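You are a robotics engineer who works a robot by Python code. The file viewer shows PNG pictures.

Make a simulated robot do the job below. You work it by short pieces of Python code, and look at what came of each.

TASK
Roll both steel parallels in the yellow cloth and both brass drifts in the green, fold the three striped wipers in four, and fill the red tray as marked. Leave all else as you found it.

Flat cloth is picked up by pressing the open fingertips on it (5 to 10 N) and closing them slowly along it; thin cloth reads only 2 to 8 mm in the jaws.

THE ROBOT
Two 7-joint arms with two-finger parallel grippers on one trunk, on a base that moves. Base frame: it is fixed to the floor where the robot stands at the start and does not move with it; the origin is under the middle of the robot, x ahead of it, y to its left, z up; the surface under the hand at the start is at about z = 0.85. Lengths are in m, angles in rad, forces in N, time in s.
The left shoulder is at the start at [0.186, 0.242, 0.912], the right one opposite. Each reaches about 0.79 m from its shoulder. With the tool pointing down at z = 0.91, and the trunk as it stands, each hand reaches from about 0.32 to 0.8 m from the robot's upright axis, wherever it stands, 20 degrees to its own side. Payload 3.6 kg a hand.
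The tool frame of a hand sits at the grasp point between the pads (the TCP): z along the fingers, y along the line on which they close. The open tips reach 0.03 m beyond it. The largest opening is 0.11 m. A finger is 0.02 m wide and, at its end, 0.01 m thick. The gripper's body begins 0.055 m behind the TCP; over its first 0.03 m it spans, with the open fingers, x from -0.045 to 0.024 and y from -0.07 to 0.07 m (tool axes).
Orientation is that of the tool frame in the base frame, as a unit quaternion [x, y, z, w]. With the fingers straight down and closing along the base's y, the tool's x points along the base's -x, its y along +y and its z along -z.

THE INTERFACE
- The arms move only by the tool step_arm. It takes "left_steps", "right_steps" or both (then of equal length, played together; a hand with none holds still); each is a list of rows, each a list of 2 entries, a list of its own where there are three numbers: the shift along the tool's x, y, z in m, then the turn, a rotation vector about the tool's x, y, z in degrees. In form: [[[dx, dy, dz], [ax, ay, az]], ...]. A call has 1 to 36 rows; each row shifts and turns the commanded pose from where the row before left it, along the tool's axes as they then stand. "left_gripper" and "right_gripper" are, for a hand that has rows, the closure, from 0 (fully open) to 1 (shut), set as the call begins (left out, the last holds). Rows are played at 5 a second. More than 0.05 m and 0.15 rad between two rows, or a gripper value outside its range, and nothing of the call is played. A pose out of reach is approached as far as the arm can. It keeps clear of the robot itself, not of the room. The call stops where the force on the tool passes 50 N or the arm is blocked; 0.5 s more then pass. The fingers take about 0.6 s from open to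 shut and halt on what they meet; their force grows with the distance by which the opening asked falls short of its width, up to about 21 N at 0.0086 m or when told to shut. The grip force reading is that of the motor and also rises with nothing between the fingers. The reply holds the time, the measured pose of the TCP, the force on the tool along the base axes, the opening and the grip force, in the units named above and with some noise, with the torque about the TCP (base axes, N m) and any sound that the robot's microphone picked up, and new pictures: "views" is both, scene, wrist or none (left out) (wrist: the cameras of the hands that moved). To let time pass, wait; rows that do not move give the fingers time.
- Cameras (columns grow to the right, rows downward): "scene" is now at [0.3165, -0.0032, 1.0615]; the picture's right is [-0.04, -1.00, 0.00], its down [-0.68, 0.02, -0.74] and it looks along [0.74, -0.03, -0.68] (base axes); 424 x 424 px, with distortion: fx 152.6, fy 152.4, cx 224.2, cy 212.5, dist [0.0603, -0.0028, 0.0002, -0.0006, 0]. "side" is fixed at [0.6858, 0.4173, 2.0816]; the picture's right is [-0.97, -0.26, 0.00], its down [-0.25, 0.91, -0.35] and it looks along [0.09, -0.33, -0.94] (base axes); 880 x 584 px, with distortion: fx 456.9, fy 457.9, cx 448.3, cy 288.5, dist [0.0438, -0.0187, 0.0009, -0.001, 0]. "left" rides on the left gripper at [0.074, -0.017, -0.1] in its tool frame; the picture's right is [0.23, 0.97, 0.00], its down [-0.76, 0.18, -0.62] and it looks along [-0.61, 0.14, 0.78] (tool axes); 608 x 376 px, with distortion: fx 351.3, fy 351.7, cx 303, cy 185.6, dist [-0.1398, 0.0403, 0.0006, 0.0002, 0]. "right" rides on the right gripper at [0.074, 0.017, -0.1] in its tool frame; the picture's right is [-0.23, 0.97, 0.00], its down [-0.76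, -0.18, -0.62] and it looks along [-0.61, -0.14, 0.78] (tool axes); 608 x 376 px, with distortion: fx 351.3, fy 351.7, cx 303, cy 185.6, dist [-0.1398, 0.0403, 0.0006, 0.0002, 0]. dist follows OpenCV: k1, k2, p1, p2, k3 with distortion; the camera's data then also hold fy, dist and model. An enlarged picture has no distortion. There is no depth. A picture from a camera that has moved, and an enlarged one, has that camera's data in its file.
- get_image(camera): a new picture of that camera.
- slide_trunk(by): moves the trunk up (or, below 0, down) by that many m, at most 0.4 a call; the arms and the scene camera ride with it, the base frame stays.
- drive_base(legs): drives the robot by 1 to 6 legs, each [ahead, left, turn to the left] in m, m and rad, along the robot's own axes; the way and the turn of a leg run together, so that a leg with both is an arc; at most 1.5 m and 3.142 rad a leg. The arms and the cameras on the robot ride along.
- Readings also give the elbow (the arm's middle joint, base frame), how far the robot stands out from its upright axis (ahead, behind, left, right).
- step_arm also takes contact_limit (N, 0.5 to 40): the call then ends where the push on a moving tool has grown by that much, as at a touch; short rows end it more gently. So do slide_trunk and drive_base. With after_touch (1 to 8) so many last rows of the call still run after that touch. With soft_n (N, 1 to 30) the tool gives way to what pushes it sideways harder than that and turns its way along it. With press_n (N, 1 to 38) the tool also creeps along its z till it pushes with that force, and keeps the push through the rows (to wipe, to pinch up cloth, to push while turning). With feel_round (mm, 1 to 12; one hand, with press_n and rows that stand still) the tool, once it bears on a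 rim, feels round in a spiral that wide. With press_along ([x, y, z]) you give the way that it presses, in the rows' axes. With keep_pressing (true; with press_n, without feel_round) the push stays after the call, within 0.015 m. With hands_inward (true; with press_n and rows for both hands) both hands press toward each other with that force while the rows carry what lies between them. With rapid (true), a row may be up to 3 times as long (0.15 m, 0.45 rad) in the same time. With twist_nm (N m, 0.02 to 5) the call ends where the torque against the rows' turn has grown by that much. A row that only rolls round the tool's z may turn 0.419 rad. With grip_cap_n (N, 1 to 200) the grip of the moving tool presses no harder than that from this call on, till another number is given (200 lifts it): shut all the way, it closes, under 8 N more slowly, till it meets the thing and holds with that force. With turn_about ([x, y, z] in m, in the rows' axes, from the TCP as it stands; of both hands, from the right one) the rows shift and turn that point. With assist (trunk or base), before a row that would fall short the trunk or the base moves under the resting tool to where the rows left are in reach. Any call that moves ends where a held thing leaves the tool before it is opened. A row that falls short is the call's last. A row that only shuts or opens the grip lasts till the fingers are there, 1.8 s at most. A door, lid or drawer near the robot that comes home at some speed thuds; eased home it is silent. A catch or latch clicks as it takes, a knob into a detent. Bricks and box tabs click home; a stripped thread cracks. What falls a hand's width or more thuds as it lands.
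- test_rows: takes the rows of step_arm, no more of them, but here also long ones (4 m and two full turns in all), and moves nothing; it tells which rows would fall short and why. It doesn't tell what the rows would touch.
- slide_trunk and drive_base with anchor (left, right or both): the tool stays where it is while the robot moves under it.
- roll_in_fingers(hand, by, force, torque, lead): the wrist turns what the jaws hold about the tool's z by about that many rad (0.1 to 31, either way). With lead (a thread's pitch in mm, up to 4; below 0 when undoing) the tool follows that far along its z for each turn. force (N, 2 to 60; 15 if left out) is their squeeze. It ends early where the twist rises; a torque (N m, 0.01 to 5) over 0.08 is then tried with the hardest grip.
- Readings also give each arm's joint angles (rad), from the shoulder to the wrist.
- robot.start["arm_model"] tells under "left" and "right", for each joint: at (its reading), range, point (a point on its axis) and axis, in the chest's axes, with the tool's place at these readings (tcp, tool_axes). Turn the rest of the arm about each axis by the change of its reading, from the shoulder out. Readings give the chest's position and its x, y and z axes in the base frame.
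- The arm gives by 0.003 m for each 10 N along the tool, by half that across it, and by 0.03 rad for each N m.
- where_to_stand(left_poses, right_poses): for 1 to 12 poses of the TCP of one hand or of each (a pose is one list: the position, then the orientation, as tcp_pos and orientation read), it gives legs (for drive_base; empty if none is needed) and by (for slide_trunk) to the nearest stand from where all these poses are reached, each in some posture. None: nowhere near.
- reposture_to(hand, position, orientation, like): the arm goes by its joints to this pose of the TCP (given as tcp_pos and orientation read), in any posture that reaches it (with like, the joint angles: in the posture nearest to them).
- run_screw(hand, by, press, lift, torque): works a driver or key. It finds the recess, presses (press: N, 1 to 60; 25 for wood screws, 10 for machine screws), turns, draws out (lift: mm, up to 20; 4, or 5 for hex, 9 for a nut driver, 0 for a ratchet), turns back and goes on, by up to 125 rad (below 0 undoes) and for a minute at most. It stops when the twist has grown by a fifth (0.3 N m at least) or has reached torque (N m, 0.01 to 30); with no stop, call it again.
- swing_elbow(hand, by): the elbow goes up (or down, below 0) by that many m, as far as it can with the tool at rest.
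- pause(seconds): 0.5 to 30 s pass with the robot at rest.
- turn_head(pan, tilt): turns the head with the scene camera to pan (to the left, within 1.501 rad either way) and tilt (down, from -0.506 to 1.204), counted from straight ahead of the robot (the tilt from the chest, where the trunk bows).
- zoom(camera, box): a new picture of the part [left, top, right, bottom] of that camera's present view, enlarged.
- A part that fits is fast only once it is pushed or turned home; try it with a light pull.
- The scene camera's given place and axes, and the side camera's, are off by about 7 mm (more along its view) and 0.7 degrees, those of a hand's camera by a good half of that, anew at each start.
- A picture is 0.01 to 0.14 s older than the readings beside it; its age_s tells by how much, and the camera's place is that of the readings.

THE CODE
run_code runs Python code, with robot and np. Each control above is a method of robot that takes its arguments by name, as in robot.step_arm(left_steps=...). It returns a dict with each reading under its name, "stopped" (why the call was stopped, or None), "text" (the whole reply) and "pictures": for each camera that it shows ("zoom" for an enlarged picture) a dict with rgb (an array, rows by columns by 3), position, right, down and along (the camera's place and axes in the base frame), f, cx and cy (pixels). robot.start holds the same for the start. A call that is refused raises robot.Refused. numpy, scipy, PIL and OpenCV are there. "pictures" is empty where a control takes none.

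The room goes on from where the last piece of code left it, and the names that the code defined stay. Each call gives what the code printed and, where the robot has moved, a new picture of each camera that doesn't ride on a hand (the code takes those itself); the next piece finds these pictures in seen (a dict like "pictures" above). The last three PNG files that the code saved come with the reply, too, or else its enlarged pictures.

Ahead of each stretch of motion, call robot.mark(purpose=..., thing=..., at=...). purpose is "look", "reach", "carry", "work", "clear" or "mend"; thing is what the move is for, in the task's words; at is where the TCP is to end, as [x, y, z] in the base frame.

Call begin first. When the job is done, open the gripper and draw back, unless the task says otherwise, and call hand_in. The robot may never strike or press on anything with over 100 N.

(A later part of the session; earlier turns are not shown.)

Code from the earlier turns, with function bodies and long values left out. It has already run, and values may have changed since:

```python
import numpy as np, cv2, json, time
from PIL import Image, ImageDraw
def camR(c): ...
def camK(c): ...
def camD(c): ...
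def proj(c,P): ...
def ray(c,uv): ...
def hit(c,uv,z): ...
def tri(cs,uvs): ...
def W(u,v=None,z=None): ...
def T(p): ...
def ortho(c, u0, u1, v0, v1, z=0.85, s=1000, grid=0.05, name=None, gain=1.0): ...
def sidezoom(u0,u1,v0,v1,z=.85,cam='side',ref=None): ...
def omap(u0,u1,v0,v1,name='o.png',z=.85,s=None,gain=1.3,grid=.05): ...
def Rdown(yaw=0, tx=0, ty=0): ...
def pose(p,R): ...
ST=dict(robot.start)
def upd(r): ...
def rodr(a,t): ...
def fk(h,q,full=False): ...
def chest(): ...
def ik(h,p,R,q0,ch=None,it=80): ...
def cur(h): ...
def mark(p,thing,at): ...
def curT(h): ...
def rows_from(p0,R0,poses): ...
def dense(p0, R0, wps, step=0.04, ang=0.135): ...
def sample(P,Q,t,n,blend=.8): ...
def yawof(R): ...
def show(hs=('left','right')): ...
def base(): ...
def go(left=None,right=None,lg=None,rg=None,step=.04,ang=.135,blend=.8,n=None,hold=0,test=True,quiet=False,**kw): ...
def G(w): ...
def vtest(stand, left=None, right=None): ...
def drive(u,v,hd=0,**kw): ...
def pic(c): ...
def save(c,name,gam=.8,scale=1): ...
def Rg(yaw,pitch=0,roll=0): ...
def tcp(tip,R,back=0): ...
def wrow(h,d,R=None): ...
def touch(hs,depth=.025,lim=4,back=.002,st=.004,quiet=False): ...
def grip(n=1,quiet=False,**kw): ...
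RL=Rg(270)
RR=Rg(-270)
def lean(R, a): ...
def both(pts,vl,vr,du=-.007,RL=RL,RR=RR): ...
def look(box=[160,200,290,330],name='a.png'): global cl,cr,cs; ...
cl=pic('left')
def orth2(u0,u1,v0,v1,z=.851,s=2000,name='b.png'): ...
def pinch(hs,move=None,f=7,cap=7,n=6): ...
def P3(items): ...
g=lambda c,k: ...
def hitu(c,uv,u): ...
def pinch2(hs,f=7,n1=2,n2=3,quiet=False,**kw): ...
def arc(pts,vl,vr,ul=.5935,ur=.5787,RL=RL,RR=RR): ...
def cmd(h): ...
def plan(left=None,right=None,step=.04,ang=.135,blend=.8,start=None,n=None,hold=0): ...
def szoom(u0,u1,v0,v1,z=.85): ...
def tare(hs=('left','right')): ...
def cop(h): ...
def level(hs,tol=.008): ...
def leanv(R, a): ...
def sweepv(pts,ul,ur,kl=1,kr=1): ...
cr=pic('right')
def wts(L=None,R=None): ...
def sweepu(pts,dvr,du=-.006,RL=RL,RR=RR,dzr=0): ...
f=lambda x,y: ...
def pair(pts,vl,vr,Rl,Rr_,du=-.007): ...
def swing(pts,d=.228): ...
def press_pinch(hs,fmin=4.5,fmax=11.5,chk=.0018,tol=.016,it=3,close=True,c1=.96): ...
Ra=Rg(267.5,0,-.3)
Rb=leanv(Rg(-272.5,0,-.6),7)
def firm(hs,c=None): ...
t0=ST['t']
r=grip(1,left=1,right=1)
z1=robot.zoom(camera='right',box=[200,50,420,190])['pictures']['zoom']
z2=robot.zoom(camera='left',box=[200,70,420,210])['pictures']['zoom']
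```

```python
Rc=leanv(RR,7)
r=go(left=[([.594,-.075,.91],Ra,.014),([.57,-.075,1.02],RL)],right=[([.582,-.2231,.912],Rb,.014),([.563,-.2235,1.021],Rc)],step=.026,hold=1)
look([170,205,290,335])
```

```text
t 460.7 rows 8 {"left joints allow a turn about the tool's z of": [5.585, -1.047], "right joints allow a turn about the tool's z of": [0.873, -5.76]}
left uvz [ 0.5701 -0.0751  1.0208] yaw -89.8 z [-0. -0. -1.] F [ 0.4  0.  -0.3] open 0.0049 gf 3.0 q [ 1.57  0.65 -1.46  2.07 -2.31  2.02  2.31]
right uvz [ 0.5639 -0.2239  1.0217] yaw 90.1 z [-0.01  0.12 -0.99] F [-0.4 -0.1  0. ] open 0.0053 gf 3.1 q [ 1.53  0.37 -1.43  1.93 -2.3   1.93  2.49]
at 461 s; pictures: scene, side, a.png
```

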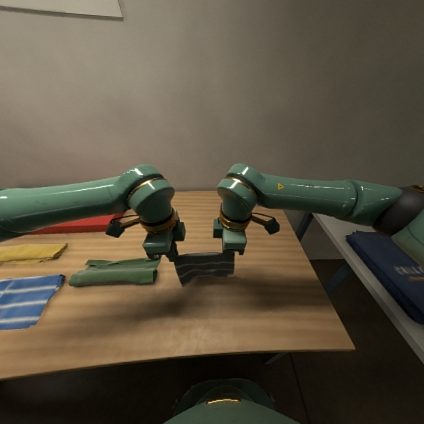

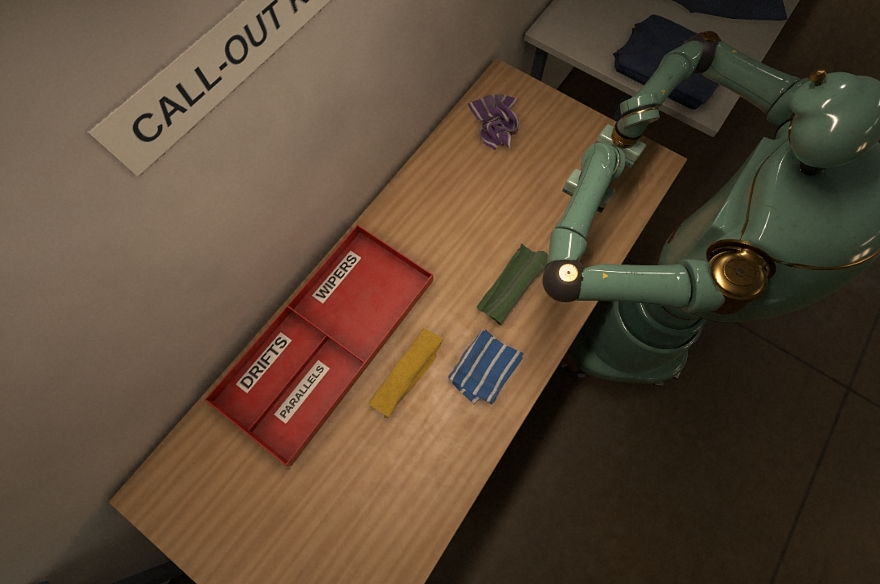

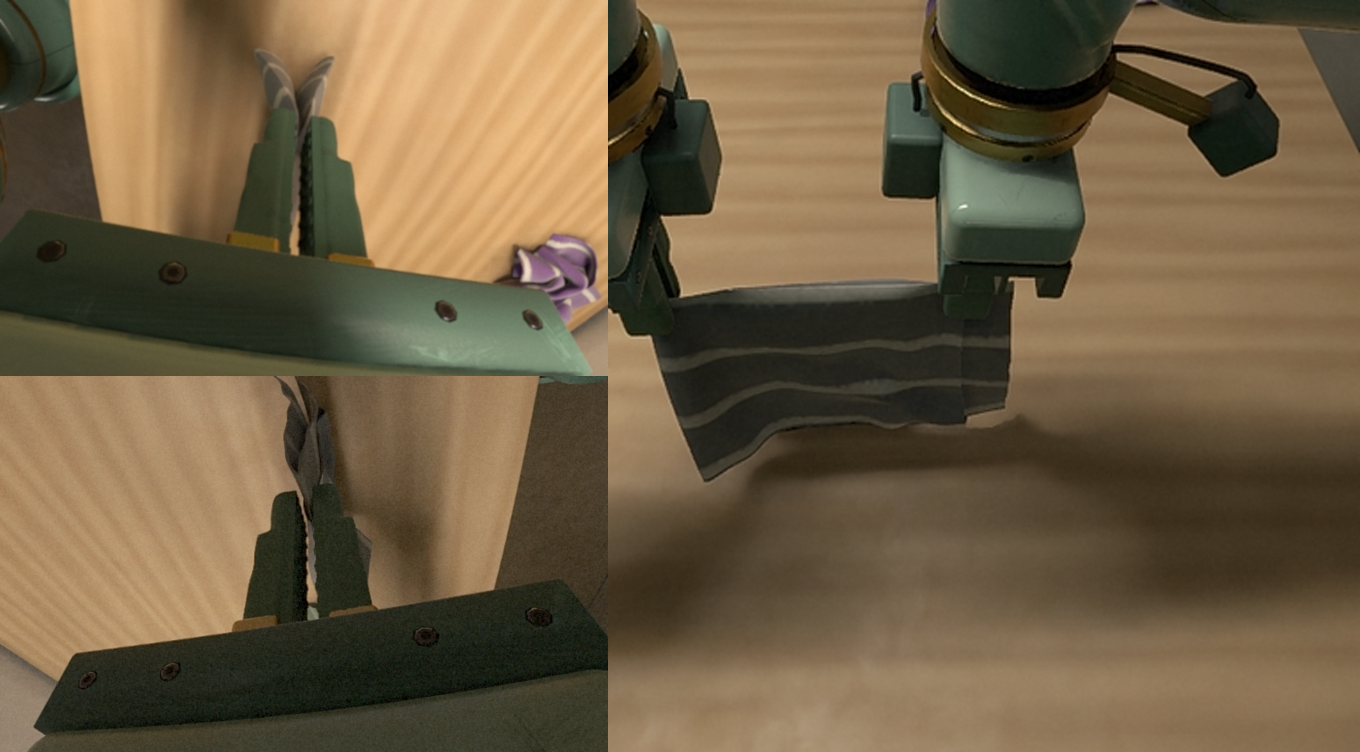

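```python
mark('carry','grey striped wiper',[.86,.13,1.03])
A=sweepu([(.745,-.075,1.02,15)],.1447,RR=Rc)
r=go(**A,step=.035)
r=drive(.285,0.0)
show()
look([150,195,290,335])
```

```text
t 462.2 rows 5 {"left joints allow a turn about the tool's z of": [5.236, -1.222], "right joints allow a turn about the tool's z of": [1.047, -5.411]}
left uvz [ 0.7376 -0.0752  1.049 ] yaw -90.2 z [ 0.25 -0.   -0.97] F [ 0.2  0.1 -0.8] open 0.0048 gf 2.1 q [ 1.65  0.49 -1.48  1.54 -2.41  1.84  2.03]
right uvz [ 0.7308 -0.2236  1.0495] yaw 92.0 z [ 0.26  0.12 -0.96] F [-0.4 -0.3  0.2] open 0.0052 gf 2.6 q [ 1.63  0.26 -1.45  1.42 -2.37  1.74  2.17]
base [0.2813 0.0023] 0.1 None
left uvz [0.8524 0.1313 1.0484] yaw -90.1 z [ 0.26 -0.   -0.97] F [ 0.3 -0.2 -0.8] open 0.0048 gf 2.3 q [ 1.65  0.5  -1.48  1.55 -2.41  1.83  2.04]
right uvz [ 0.8462 -0.0174  1.0488] yaw 92.0 z [ 0.26  0.12 -0.96] F [-0.4 -0.3 -0.1] open 0.0052 gf 2.3 q [ 1.63  0.26 -1.45  1.42 -2.37  1.74  2.17]
at 465 s; pictures: scene, side, a.png
```

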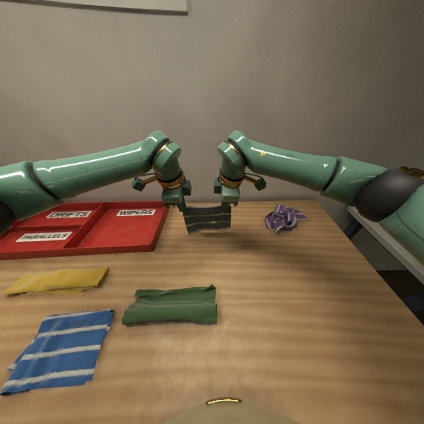

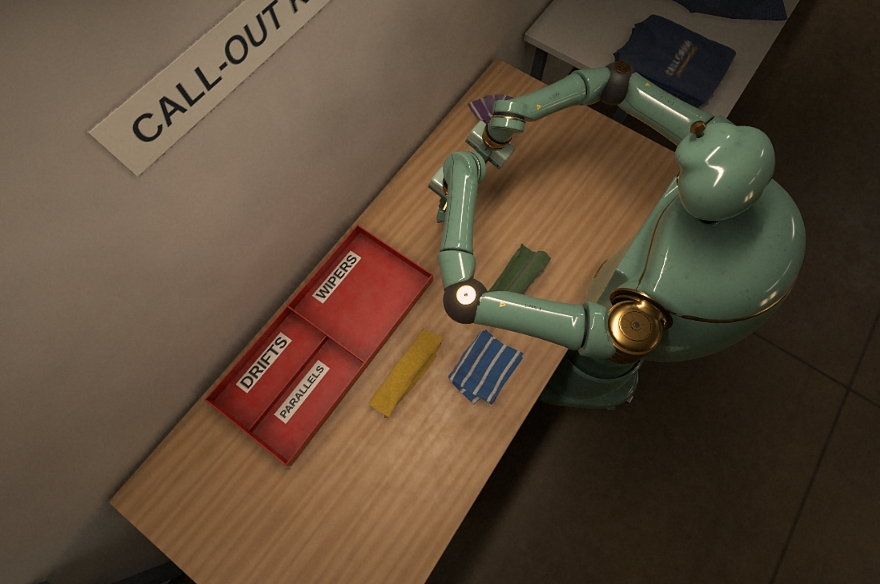

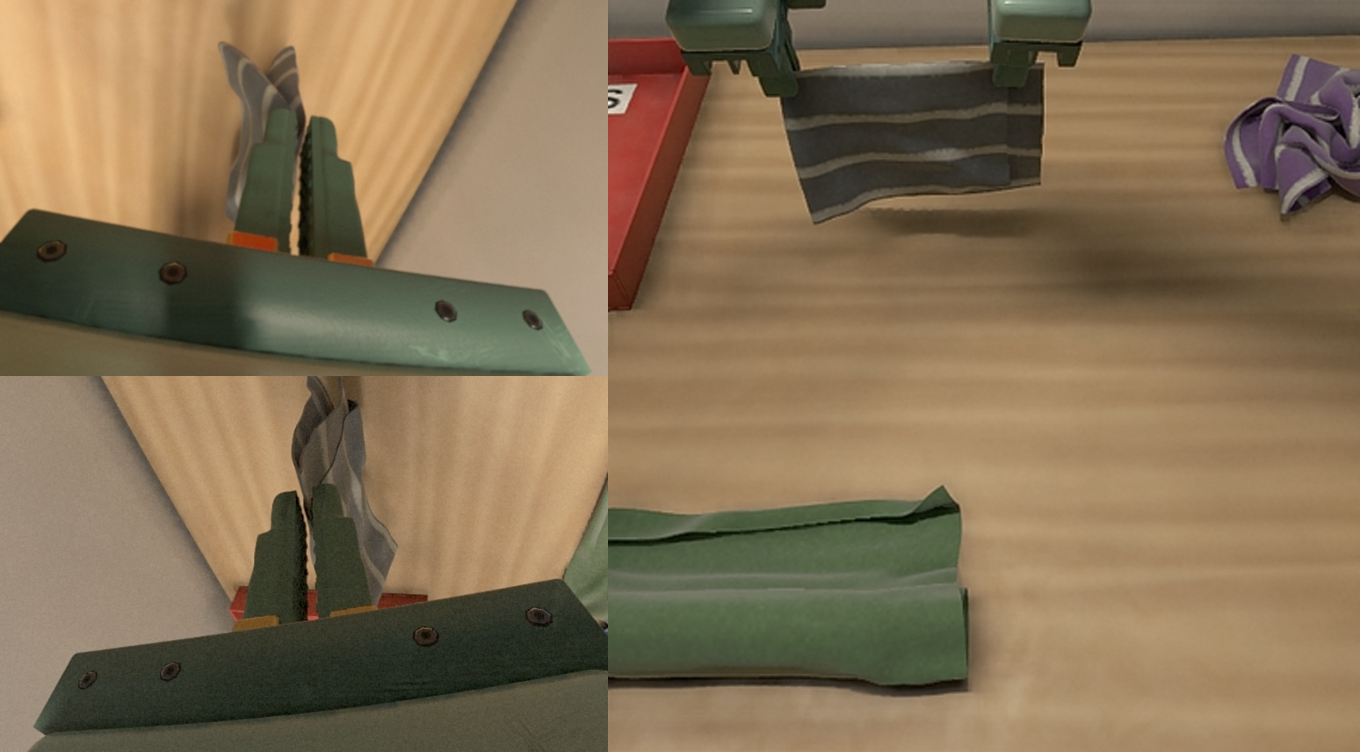

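```python
mark('carry','grey striped wiper',[.77,.135,.888])
A=sweepu([(.915,.131,.99,22),(.92,.131,.955,24,.018),(.88,.133,.942,26,.018),(.80,.136,.876,30),(.787,.136,.863,30,.012)],.1447,RR=Rc)
r=go(**A,step=.022)
look([150,205,290,345])
```

```text
t 468.2 rows 14 {"left joints allow a turn about the tool's z of": [6.283, -0.175], "right joints allow a turn about the tool's z of": [0.175, -6.283]}
left uvz [0.7715 0.1357 0.8886] yaw -90.1 z [ 0.5  -0.   -0.87] F [ 0.1  0.3 -0.7] open 0.0047 gf 2.3 q [ 1.51  0.6  -1.92  1.95 -2.85  1.42  2.8 ]
right uvz [ 0.7662 -0.0124  0.8894] yaw 93.4 z [ 0.5   0.12 -0.86] F [-0.5 -0.4  0.2] open 0.0052 gf 2.9 q [ 1.43  0.32 -1.82  1.79 -2.86  1.44  2.85]
at 468 s; pictures: scene, side, a.png
```

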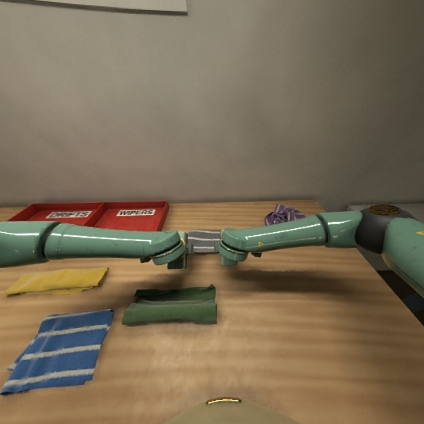

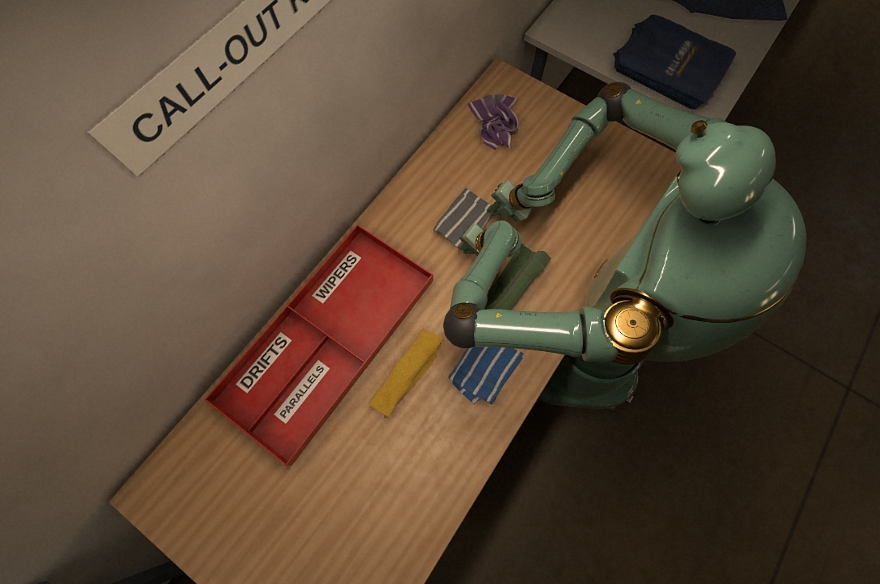

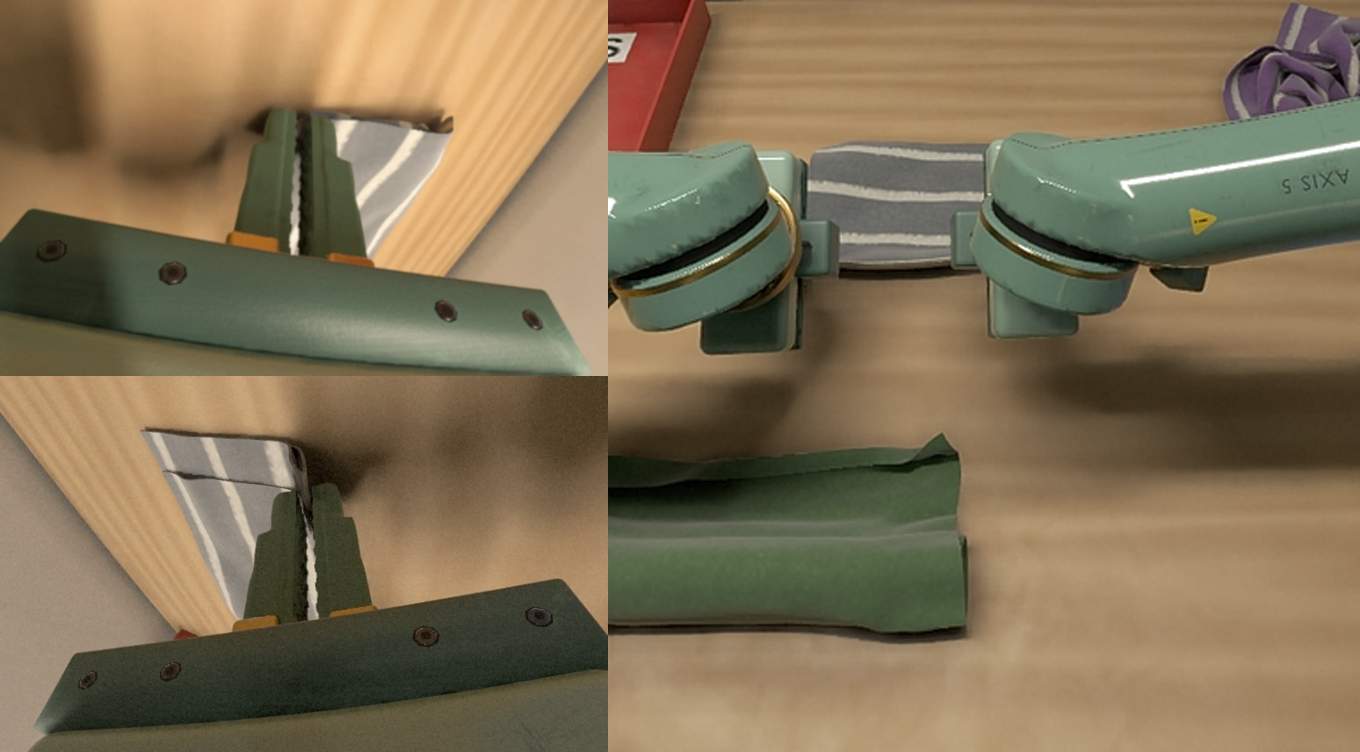

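```python
mark('clear','grey striped wiper',[.77,.13,1.0])
grip(1,left=G(.014),right=G(.014),quiet=True)
A=sweepu([(.775,.136,.888,26,.015),(.765,.14,.97,8)],.1447,RR=Rc)
A['left'][1]=([.74,.13,1.02],Rg(235));A['right'][1]=([.76,-.12,1.02],Rg(-235))
r=go(**A,step=.035,ang=.145)
look([150,205,290,345])
z5=szoom(.84,1.10,-.45,-.18);save(z5,'b.png',.6,2)
z4=sidezoom(.84,1.10,-.45,-.18);a=ortho(z4,.83,1.11,-.46,-.17,z=.86,s=3200,grid=.02,name='c.png',gain=1.6)
```

```text
t 471.0 rows 8 {"left joints allow a turn about the tool's z of": [4.712, -1.745], "right joints allow a turn about the tool's z of": [1.745, -4.712]}
left uvz [0.7403 0.1289 1.0203] yaw -125.3 z [ 0.  0. -1.] F [ 0.6 -0.2 -0.3] open 0.0137 gf 0.1 q [ 1.88  0.56 -1.85  1.84 -1.95  1.64  1.71]
right uvz [ 0.7594 -0.1201  1.0209] yaw 125.2 z [ 0.  0. -1.] F [-0.4 -0.   0.2] open 0.0142 gf 0.1 q [ 1.83  0.53 -1.78  1.74 -1.99  1.69  1.63]
at 471 s; pictures: scene, side, a.png, b.png, c.png
```

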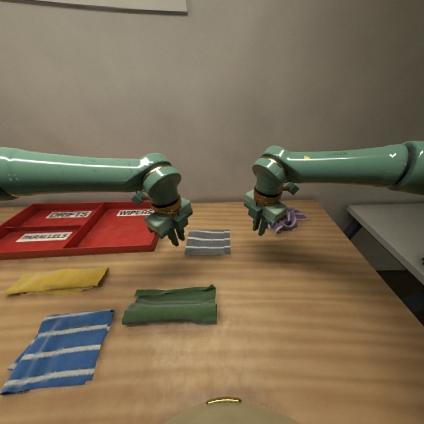

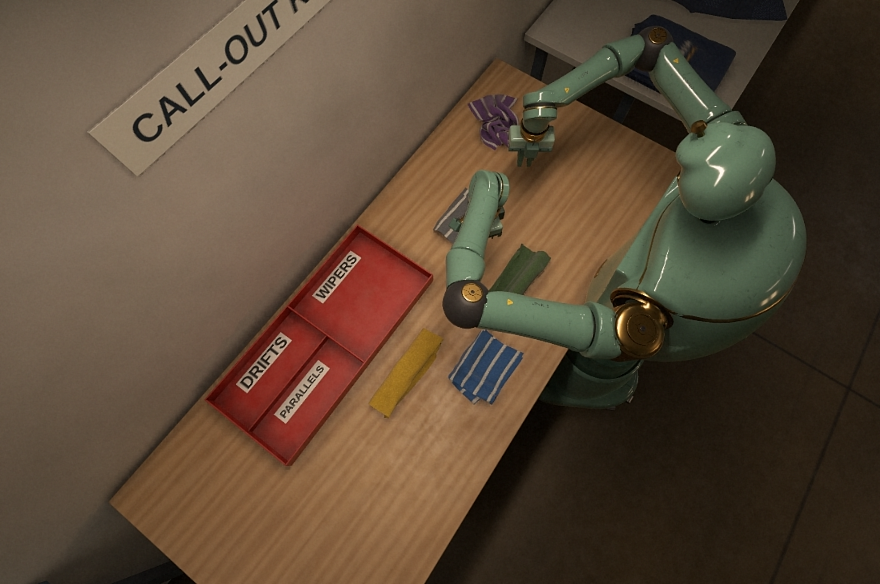

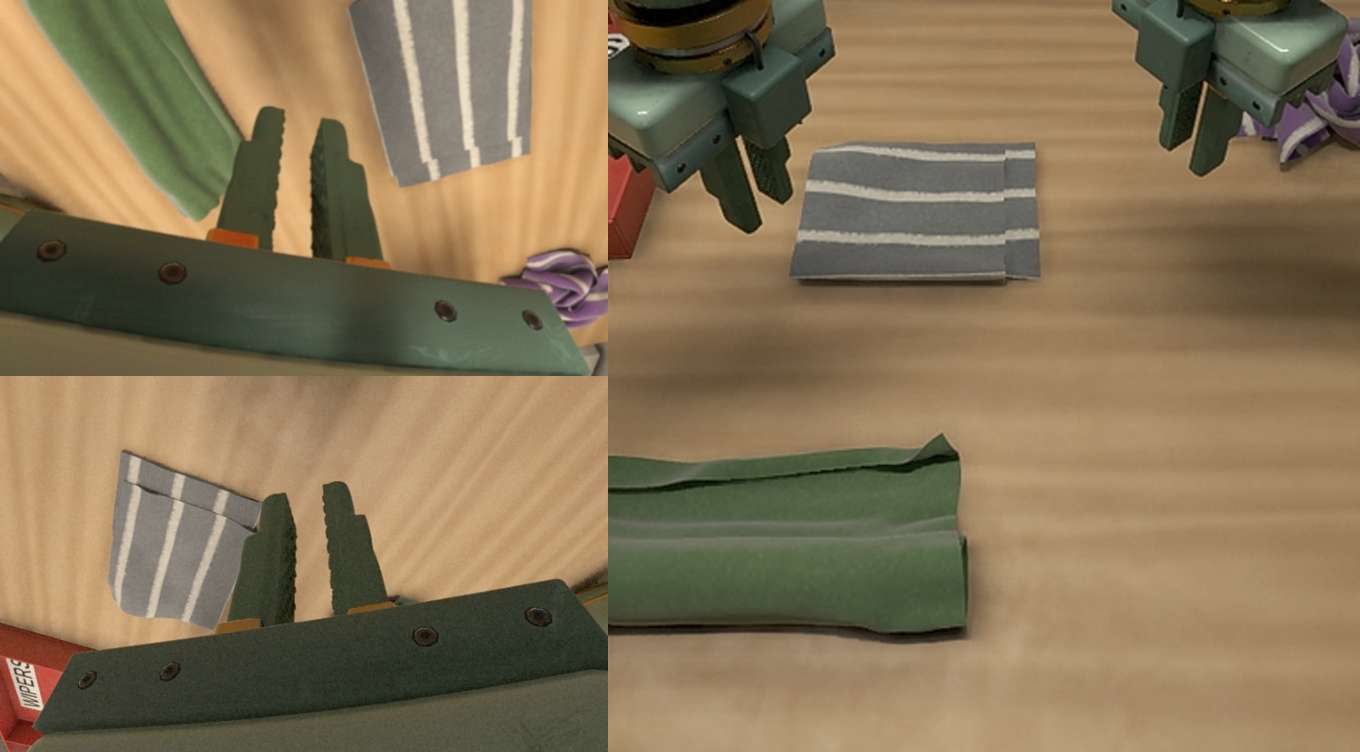

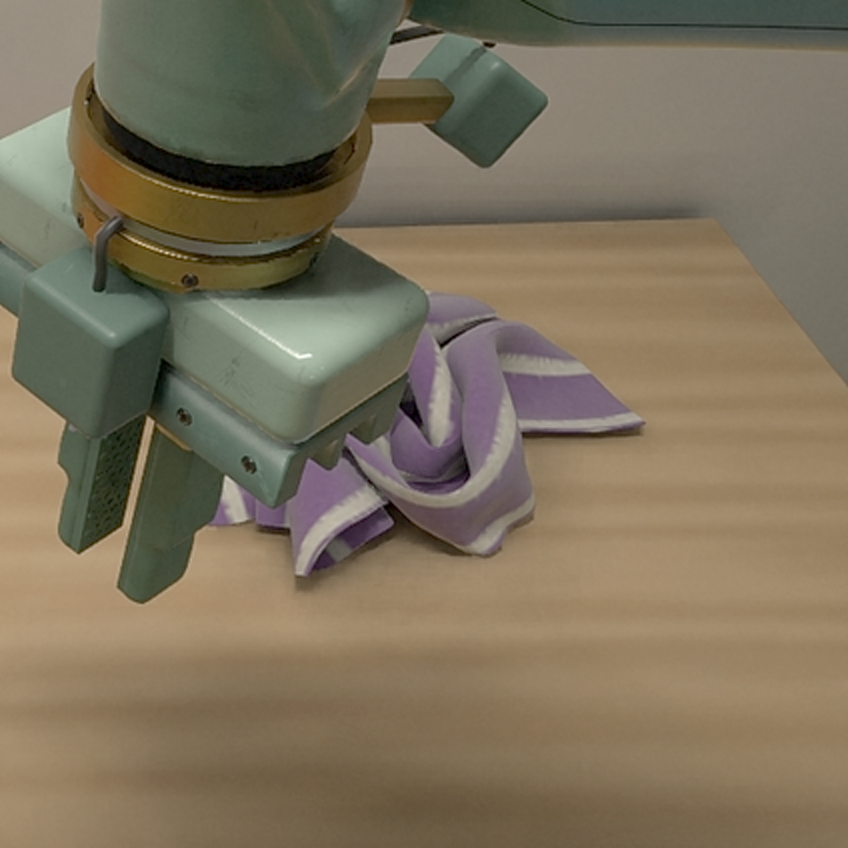

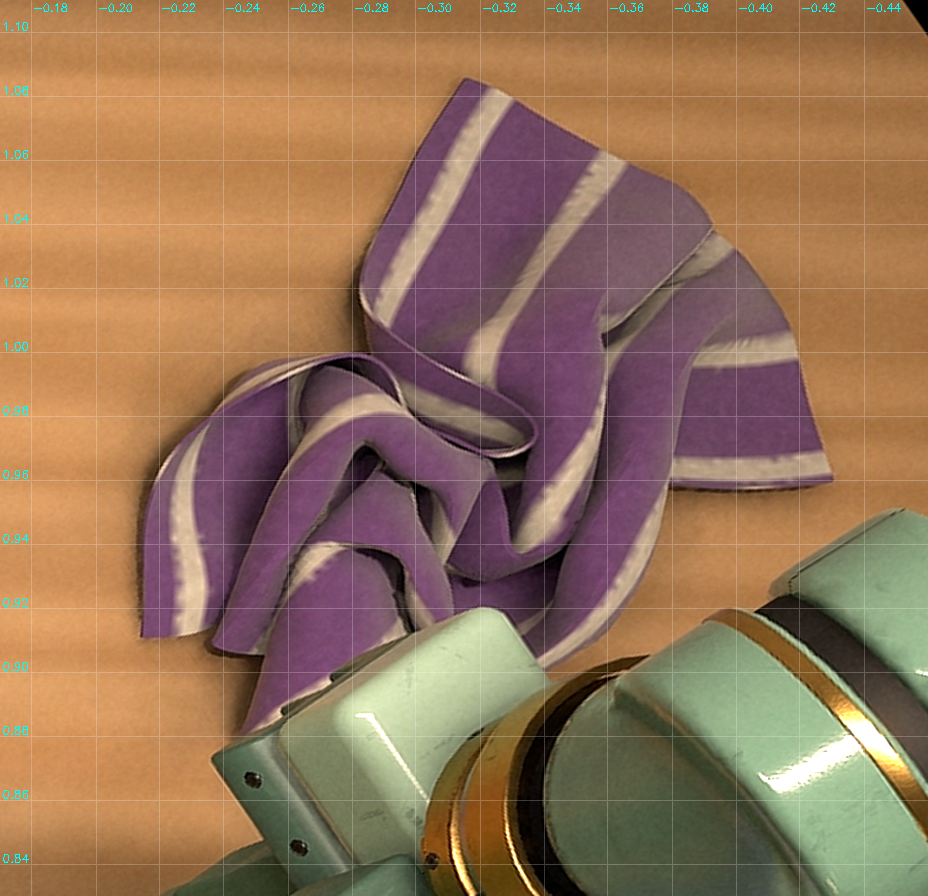

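```python
R1=Rg(145,22);R2=Rg(-180,16)
for st in((.297,-.15,0),(.297,-.15,-4)):
    print(vtest(st,left=[([.82,-.15,.99],Rg(175,12)),(tcp([.874,-.245,.852],R1),R1)],right=[([.88,-.38,.99],Rg(-200,10)),(tcp([.958,-.403,.85],R2),R2)])[:200])
mark('reach','purple striped wiper',[.755,-.02,1.02])
r=drive(.297,-.15)
z5=szoom(.84,1.10,-.45,-.18);save(z5,'b.png',.6,2)
```

```text
every row is in reach
every row is in reach
base [ 0.2987 -0.1471] -0.5 None
at 473 s; pictures: scene, side, b.png
```

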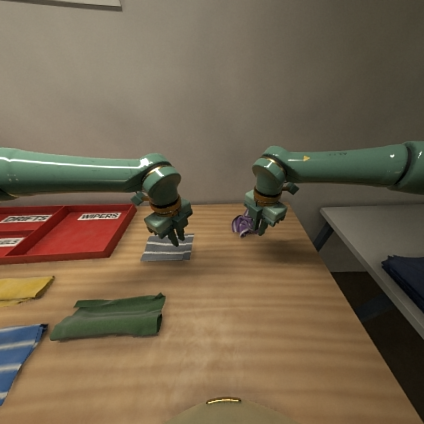

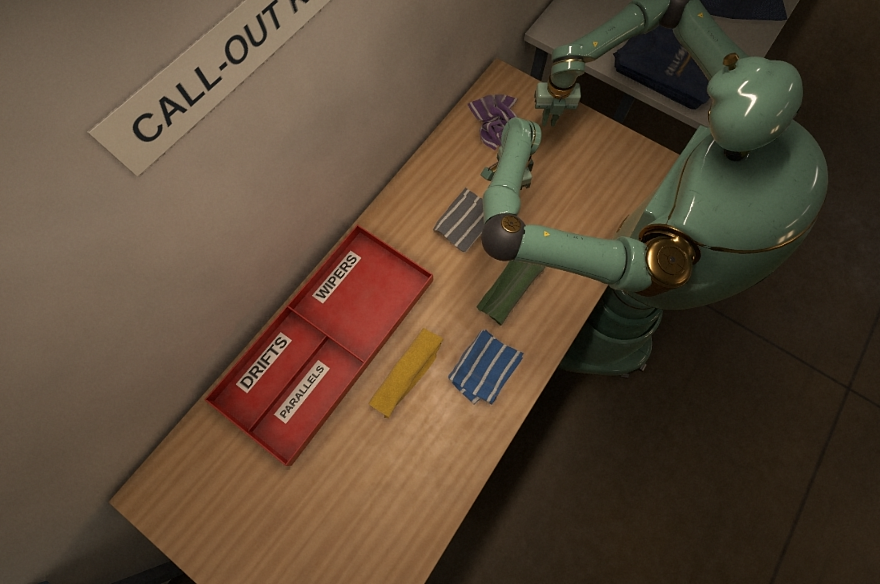

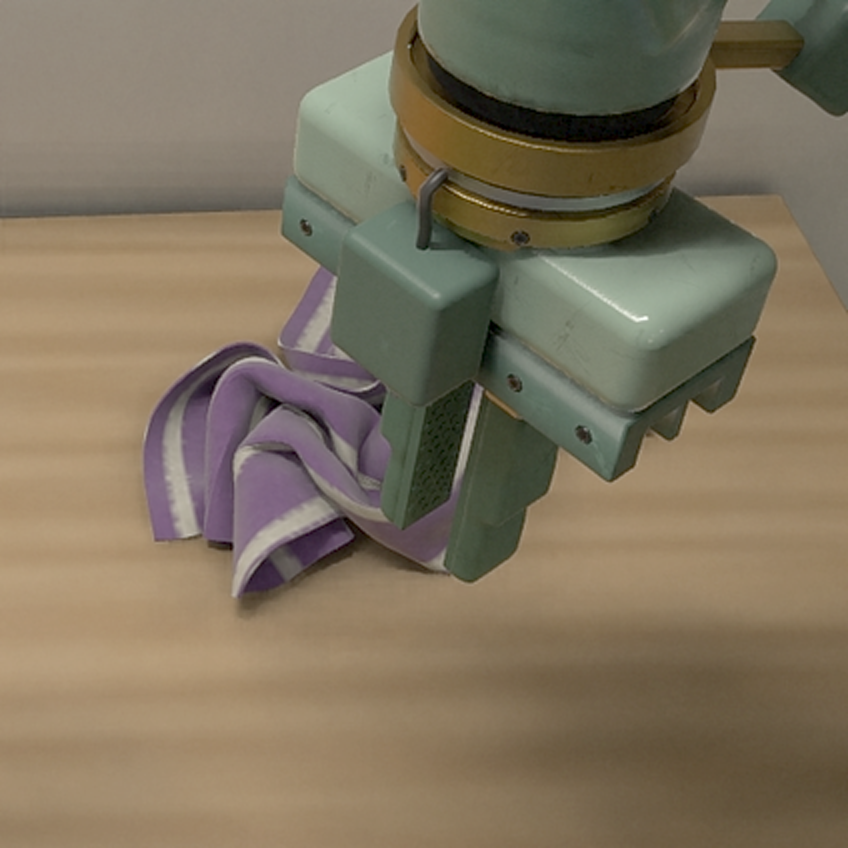

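```python
R1=Rg(150,22);R2=Rg(-180,16)
mark('reach','purple striped wiper',[.865,-.24,.88])
r=go(left=[([.81,-.16,.99],Rg(180,12)),(tcp([.872,-.245,.892],R1),R1,.025)],right=[([.88,-.385,.99],Rg(-200,10)),(tcp([.958,-.405,.892],R2),R2,.025)],lg=G(.032),rg=G(.038),ang=.145)
look([215,190,305,280])
a=ortho(cl,.83,.94,-.30,-.19,z=.858,s=4000,grid=.01,name='b.png');b=ortho(cr,.91,1.02,-.46,-.35,z=.852,s=4000,grid=.01,name='b.png',gain=1.3)
Image.fromarray(np.hstack([a,b])).save('b.png')
```

```text
t 476.1 rows 12 {"left joints allow a turn about the tool's z of": [3.491, -2.793], "right joints allow a turn about the tool's z of": [2.793, -3.316]}
left uvz [ 0.8625 -0.238   0.9199] yaw 150.1 z [ 0.32 -0.18 -0.93] F [ 0.1  0.3 -0.5] open 0.0317 gf 0.0 q [ 1.62 -0.08 -1.92  1.1  -2.05  1.1   0.49]
right uvz [ 0.9492 -0.4035  0.9202] yaw 179.8 z [ 0.28 -0.   -0.96] F [-0.5 -0.4 -0.1] open 0.0382 gf 0.0 q [ 1.61  0.49 -1.87  1.04 -1.95  1.19  0.28]
at 476 s; pictures: scene, side, a.png, b.png
```

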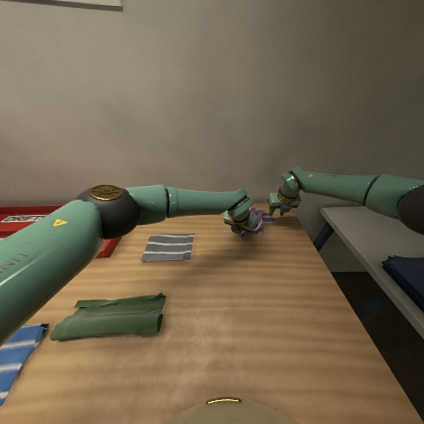

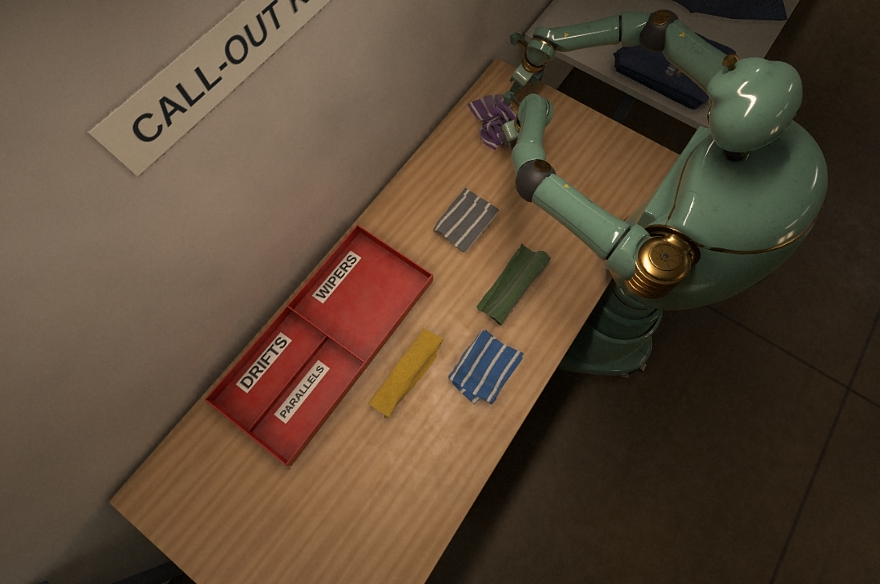

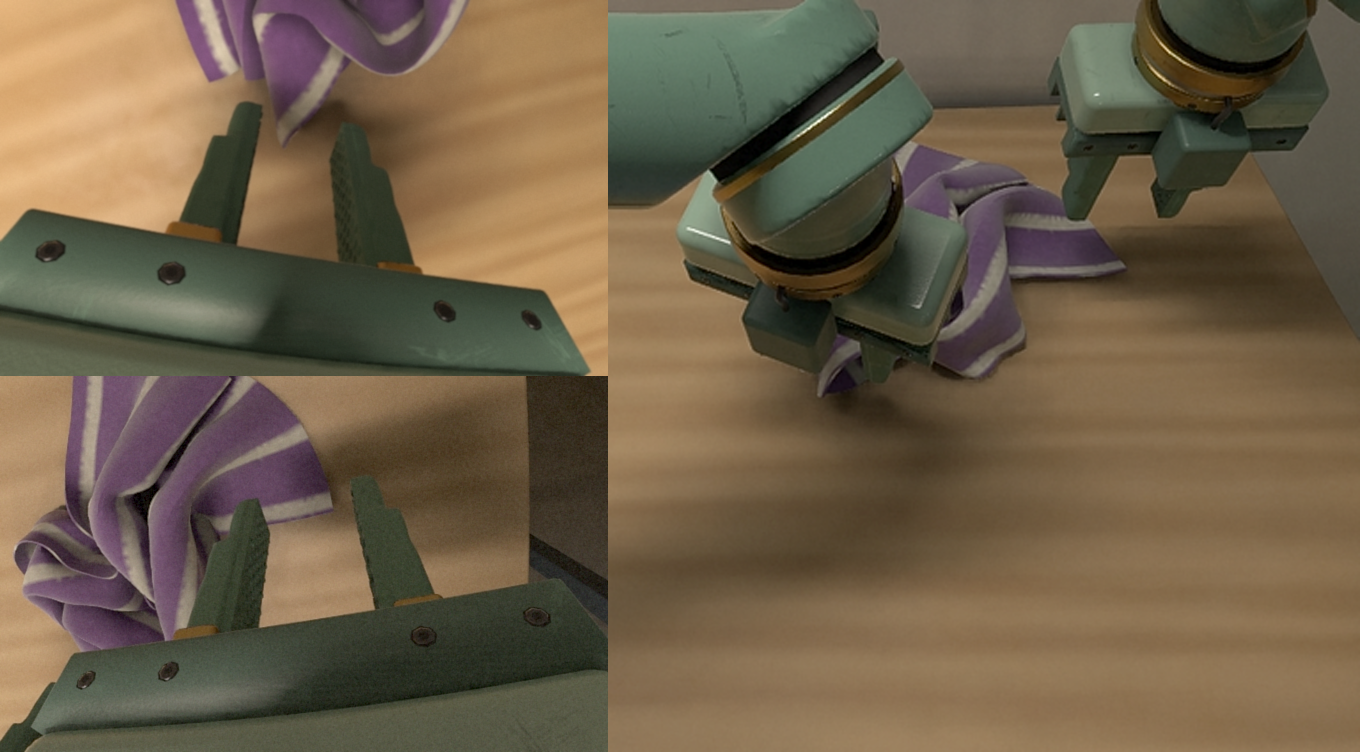

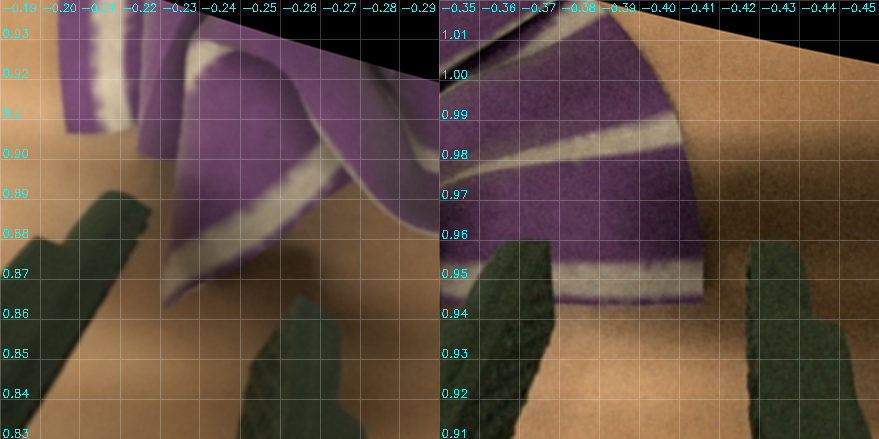

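```python
tare()
R1=Rg(152,22)
r=go(left=[(tcp([.876,-.241,.87],R1),R1),(tcp([.8765,-.2412,.856],R1),R1,.009)],right=[(tcp([.961,-.394,.868],R2),R2),(tcp([.961,-.394,.8510],R2),R2,.009)],step=.02,lg=G(.028))
press_pinch(['right'],close=False)
t0=ST['t'];grip(1,left=1,right=1);print(ST['t']-t0)
look([215,190,305,280])
```

```text
t 477.4 rows 4 {"left joints allow a turn about the tool's z of": [3.491, -2.793], "right joints allow a turn about the tool's z of": [2.793, -3.316]}
left uvz [ 0.8666 -0.2368  0.8835] yaw 152.0 z [ 0.33 -0.18 -0.93] F [-0.2 -0.1 -0.5] open 0.0277 gf 0.1 q [ 1.54 -0.11 -1.94  1.   -2.07  1.05  0.5 ]
right uvz [ 0.9524 -0.3943  0.8803] yaw -179.8 z [ 0.28  0.   -0.96] F [-0.4 -0.4  0. ] open 0.0382 gf 0.0 q [ 1.53  0.43 -1.86  0.92 -1.94  1.12  0.26]
right cop [ 0.0699 -0.0686 -0.2334] fix 0.0026 0
right cop [ 2.9443 -0.0138 -0.009 ] fix 0.0016 0
right cop [ 4.5518 -0.0187 -0.014 ] fix 0 0.45
left uvz [ 0.8665 -0.2366  0.8842] yaw 152.0 z [ 0.33 -0.18 -0.93] F [ 0.3  0.  -0.5] open 0.002 gf 20.8 q [ 1.54 -0.11 -1.94  1.   -2.07  1.05  0.5 ]
right uvz [ 0.9529 -0.3936  0.879 ] yaw -179.7 z [ 0.27  0.01 -0.96] F [ 0.1 -1.   5.1] open 0.0028 gf 7.5 q [ 1.52  0.42 -1.85  0.91 -1.93  1.12  0.25]
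5.199999999999989
at 484 s; pictures: scene, side, a.png
```

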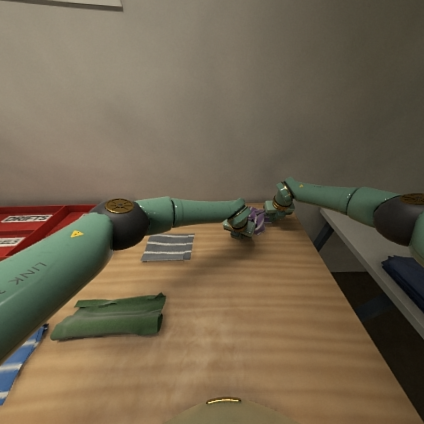

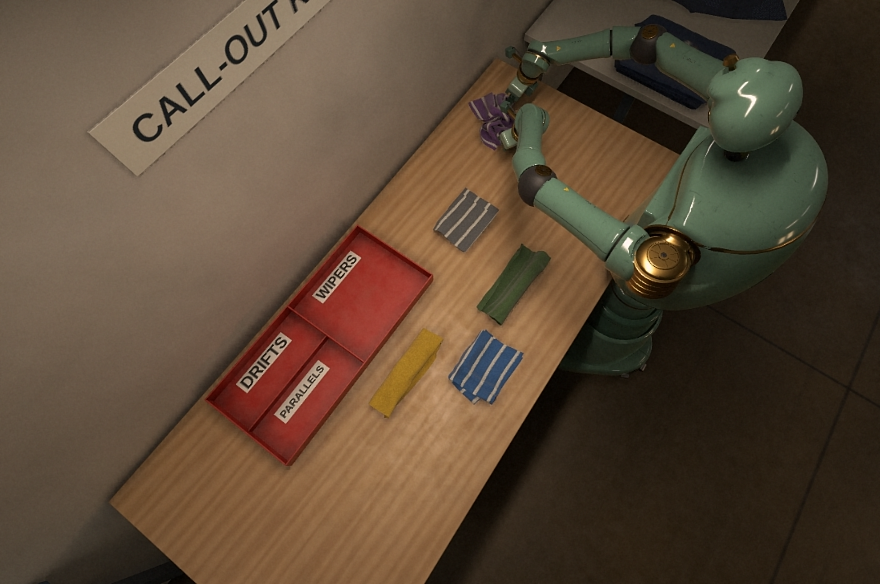

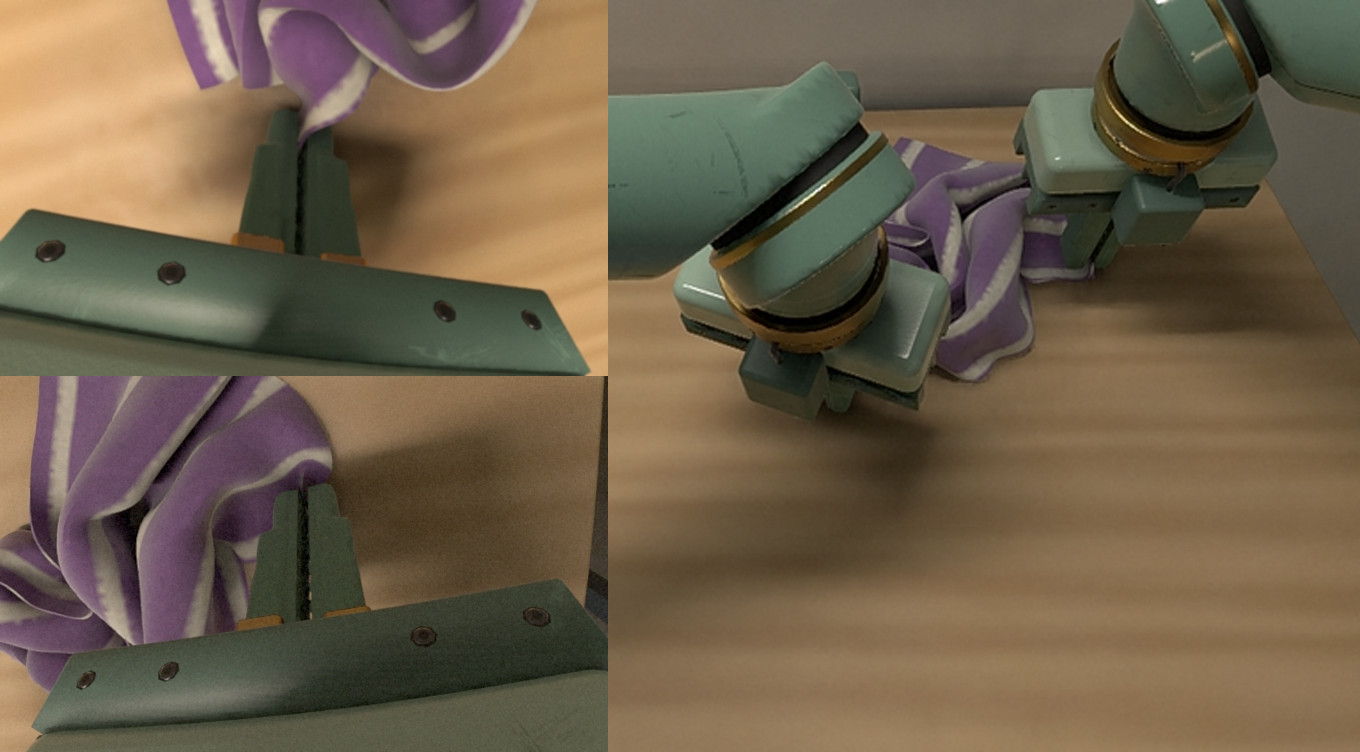

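```python
import inspect
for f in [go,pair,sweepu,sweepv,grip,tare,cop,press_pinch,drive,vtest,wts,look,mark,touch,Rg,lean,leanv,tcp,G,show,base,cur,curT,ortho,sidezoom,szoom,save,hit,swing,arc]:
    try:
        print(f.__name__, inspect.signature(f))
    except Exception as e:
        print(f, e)
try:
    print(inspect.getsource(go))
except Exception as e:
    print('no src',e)
show()
look([100,100,324,324])
```

```text
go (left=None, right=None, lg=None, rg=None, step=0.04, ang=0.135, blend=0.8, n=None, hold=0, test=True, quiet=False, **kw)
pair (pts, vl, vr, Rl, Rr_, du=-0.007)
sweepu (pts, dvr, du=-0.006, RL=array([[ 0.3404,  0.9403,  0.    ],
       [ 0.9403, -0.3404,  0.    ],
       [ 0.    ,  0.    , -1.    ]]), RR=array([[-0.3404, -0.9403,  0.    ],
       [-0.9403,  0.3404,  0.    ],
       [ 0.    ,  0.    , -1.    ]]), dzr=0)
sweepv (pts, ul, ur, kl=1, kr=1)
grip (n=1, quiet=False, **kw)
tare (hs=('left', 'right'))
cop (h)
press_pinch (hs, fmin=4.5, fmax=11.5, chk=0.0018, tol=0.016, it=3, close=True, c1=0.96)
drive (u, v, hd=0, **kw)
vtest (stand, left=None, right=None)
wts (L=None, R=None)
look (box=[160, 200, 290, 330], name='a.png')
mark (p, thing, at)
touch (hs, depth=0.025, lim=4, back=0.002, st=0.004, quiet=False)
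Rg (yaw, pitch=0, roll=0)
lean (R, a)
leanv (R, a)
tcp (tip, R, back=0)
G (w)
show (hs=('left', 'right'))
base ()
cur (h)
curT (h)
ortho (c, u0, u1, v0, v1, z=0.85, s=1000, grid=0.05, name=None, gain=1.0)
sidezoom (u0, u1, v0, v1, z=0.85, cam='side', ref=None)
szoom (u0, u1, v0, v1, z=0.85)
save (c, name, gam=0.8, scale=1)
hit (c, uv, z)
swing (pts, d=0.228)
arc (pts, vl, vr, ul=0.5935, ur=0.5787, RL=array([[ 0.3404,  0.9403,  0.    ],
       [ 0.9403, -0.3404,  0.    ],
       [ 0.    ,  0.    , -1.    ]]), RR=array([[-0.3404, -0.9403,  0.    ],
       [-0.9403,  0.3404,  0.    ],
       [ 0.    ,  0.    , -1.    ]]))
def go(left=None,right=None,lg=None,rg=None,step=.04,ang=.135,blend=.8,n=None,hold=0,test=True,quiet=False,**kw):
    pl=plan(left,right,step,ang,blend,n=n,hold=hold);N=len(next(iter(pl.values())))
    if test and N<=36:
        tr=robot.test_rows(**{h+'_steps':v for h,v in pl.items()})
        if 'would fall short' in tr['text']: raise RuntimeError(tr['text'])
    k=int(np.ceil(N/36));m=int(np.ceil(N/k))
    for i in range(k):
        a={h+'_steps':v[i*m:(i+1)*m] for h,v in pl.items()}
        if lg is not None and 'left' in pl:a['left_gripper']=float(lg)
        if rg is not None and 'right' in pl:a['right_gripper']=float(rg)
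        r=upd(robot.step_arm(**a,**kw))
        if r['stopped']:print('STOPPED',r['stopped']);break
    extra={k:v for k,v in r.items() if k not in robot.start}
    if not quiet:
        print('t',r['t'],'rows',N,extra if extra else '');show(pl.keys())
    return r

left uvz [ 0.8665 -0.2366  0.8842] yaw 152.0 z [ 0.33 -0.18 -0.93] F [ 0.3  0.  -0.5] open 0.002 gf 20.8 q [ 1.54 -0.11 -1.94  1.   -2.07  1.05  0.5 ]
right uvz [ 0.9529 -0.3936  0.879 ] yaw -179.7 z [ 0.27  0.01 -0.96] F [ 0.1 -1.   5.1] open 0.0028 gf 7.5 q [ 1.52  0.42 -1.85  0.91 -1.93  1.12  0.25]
at 484 s; pictures: a.png
```

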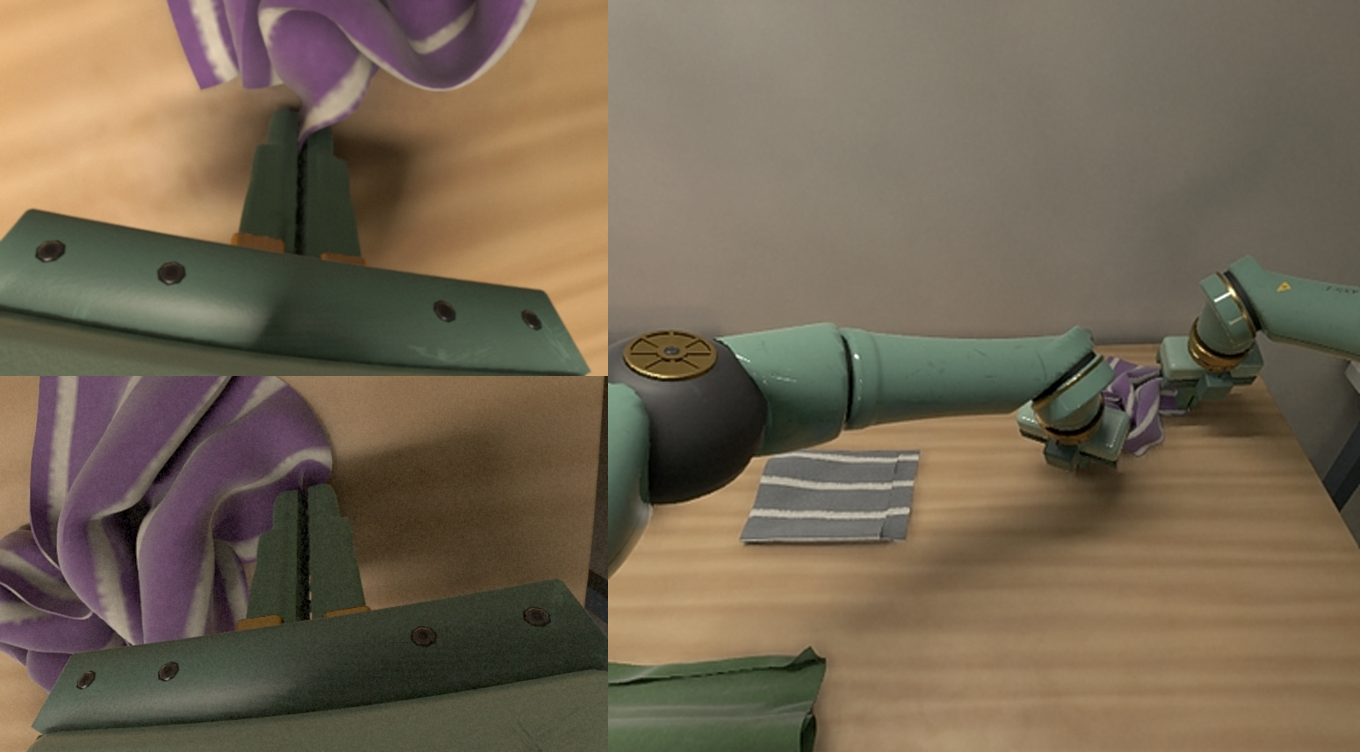

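```python
sc=sidezoom(.35,1.15,-.6,1.0)
ortho(sc,.35,1.15,-.6,1.0,s=850,name='o.png',gain=1.2);
print(base())
```

```text
(array([ 0.2986, -0.1466]), np.float64(-0.00867947885312842))
at 484 s; pictures: o.png
```

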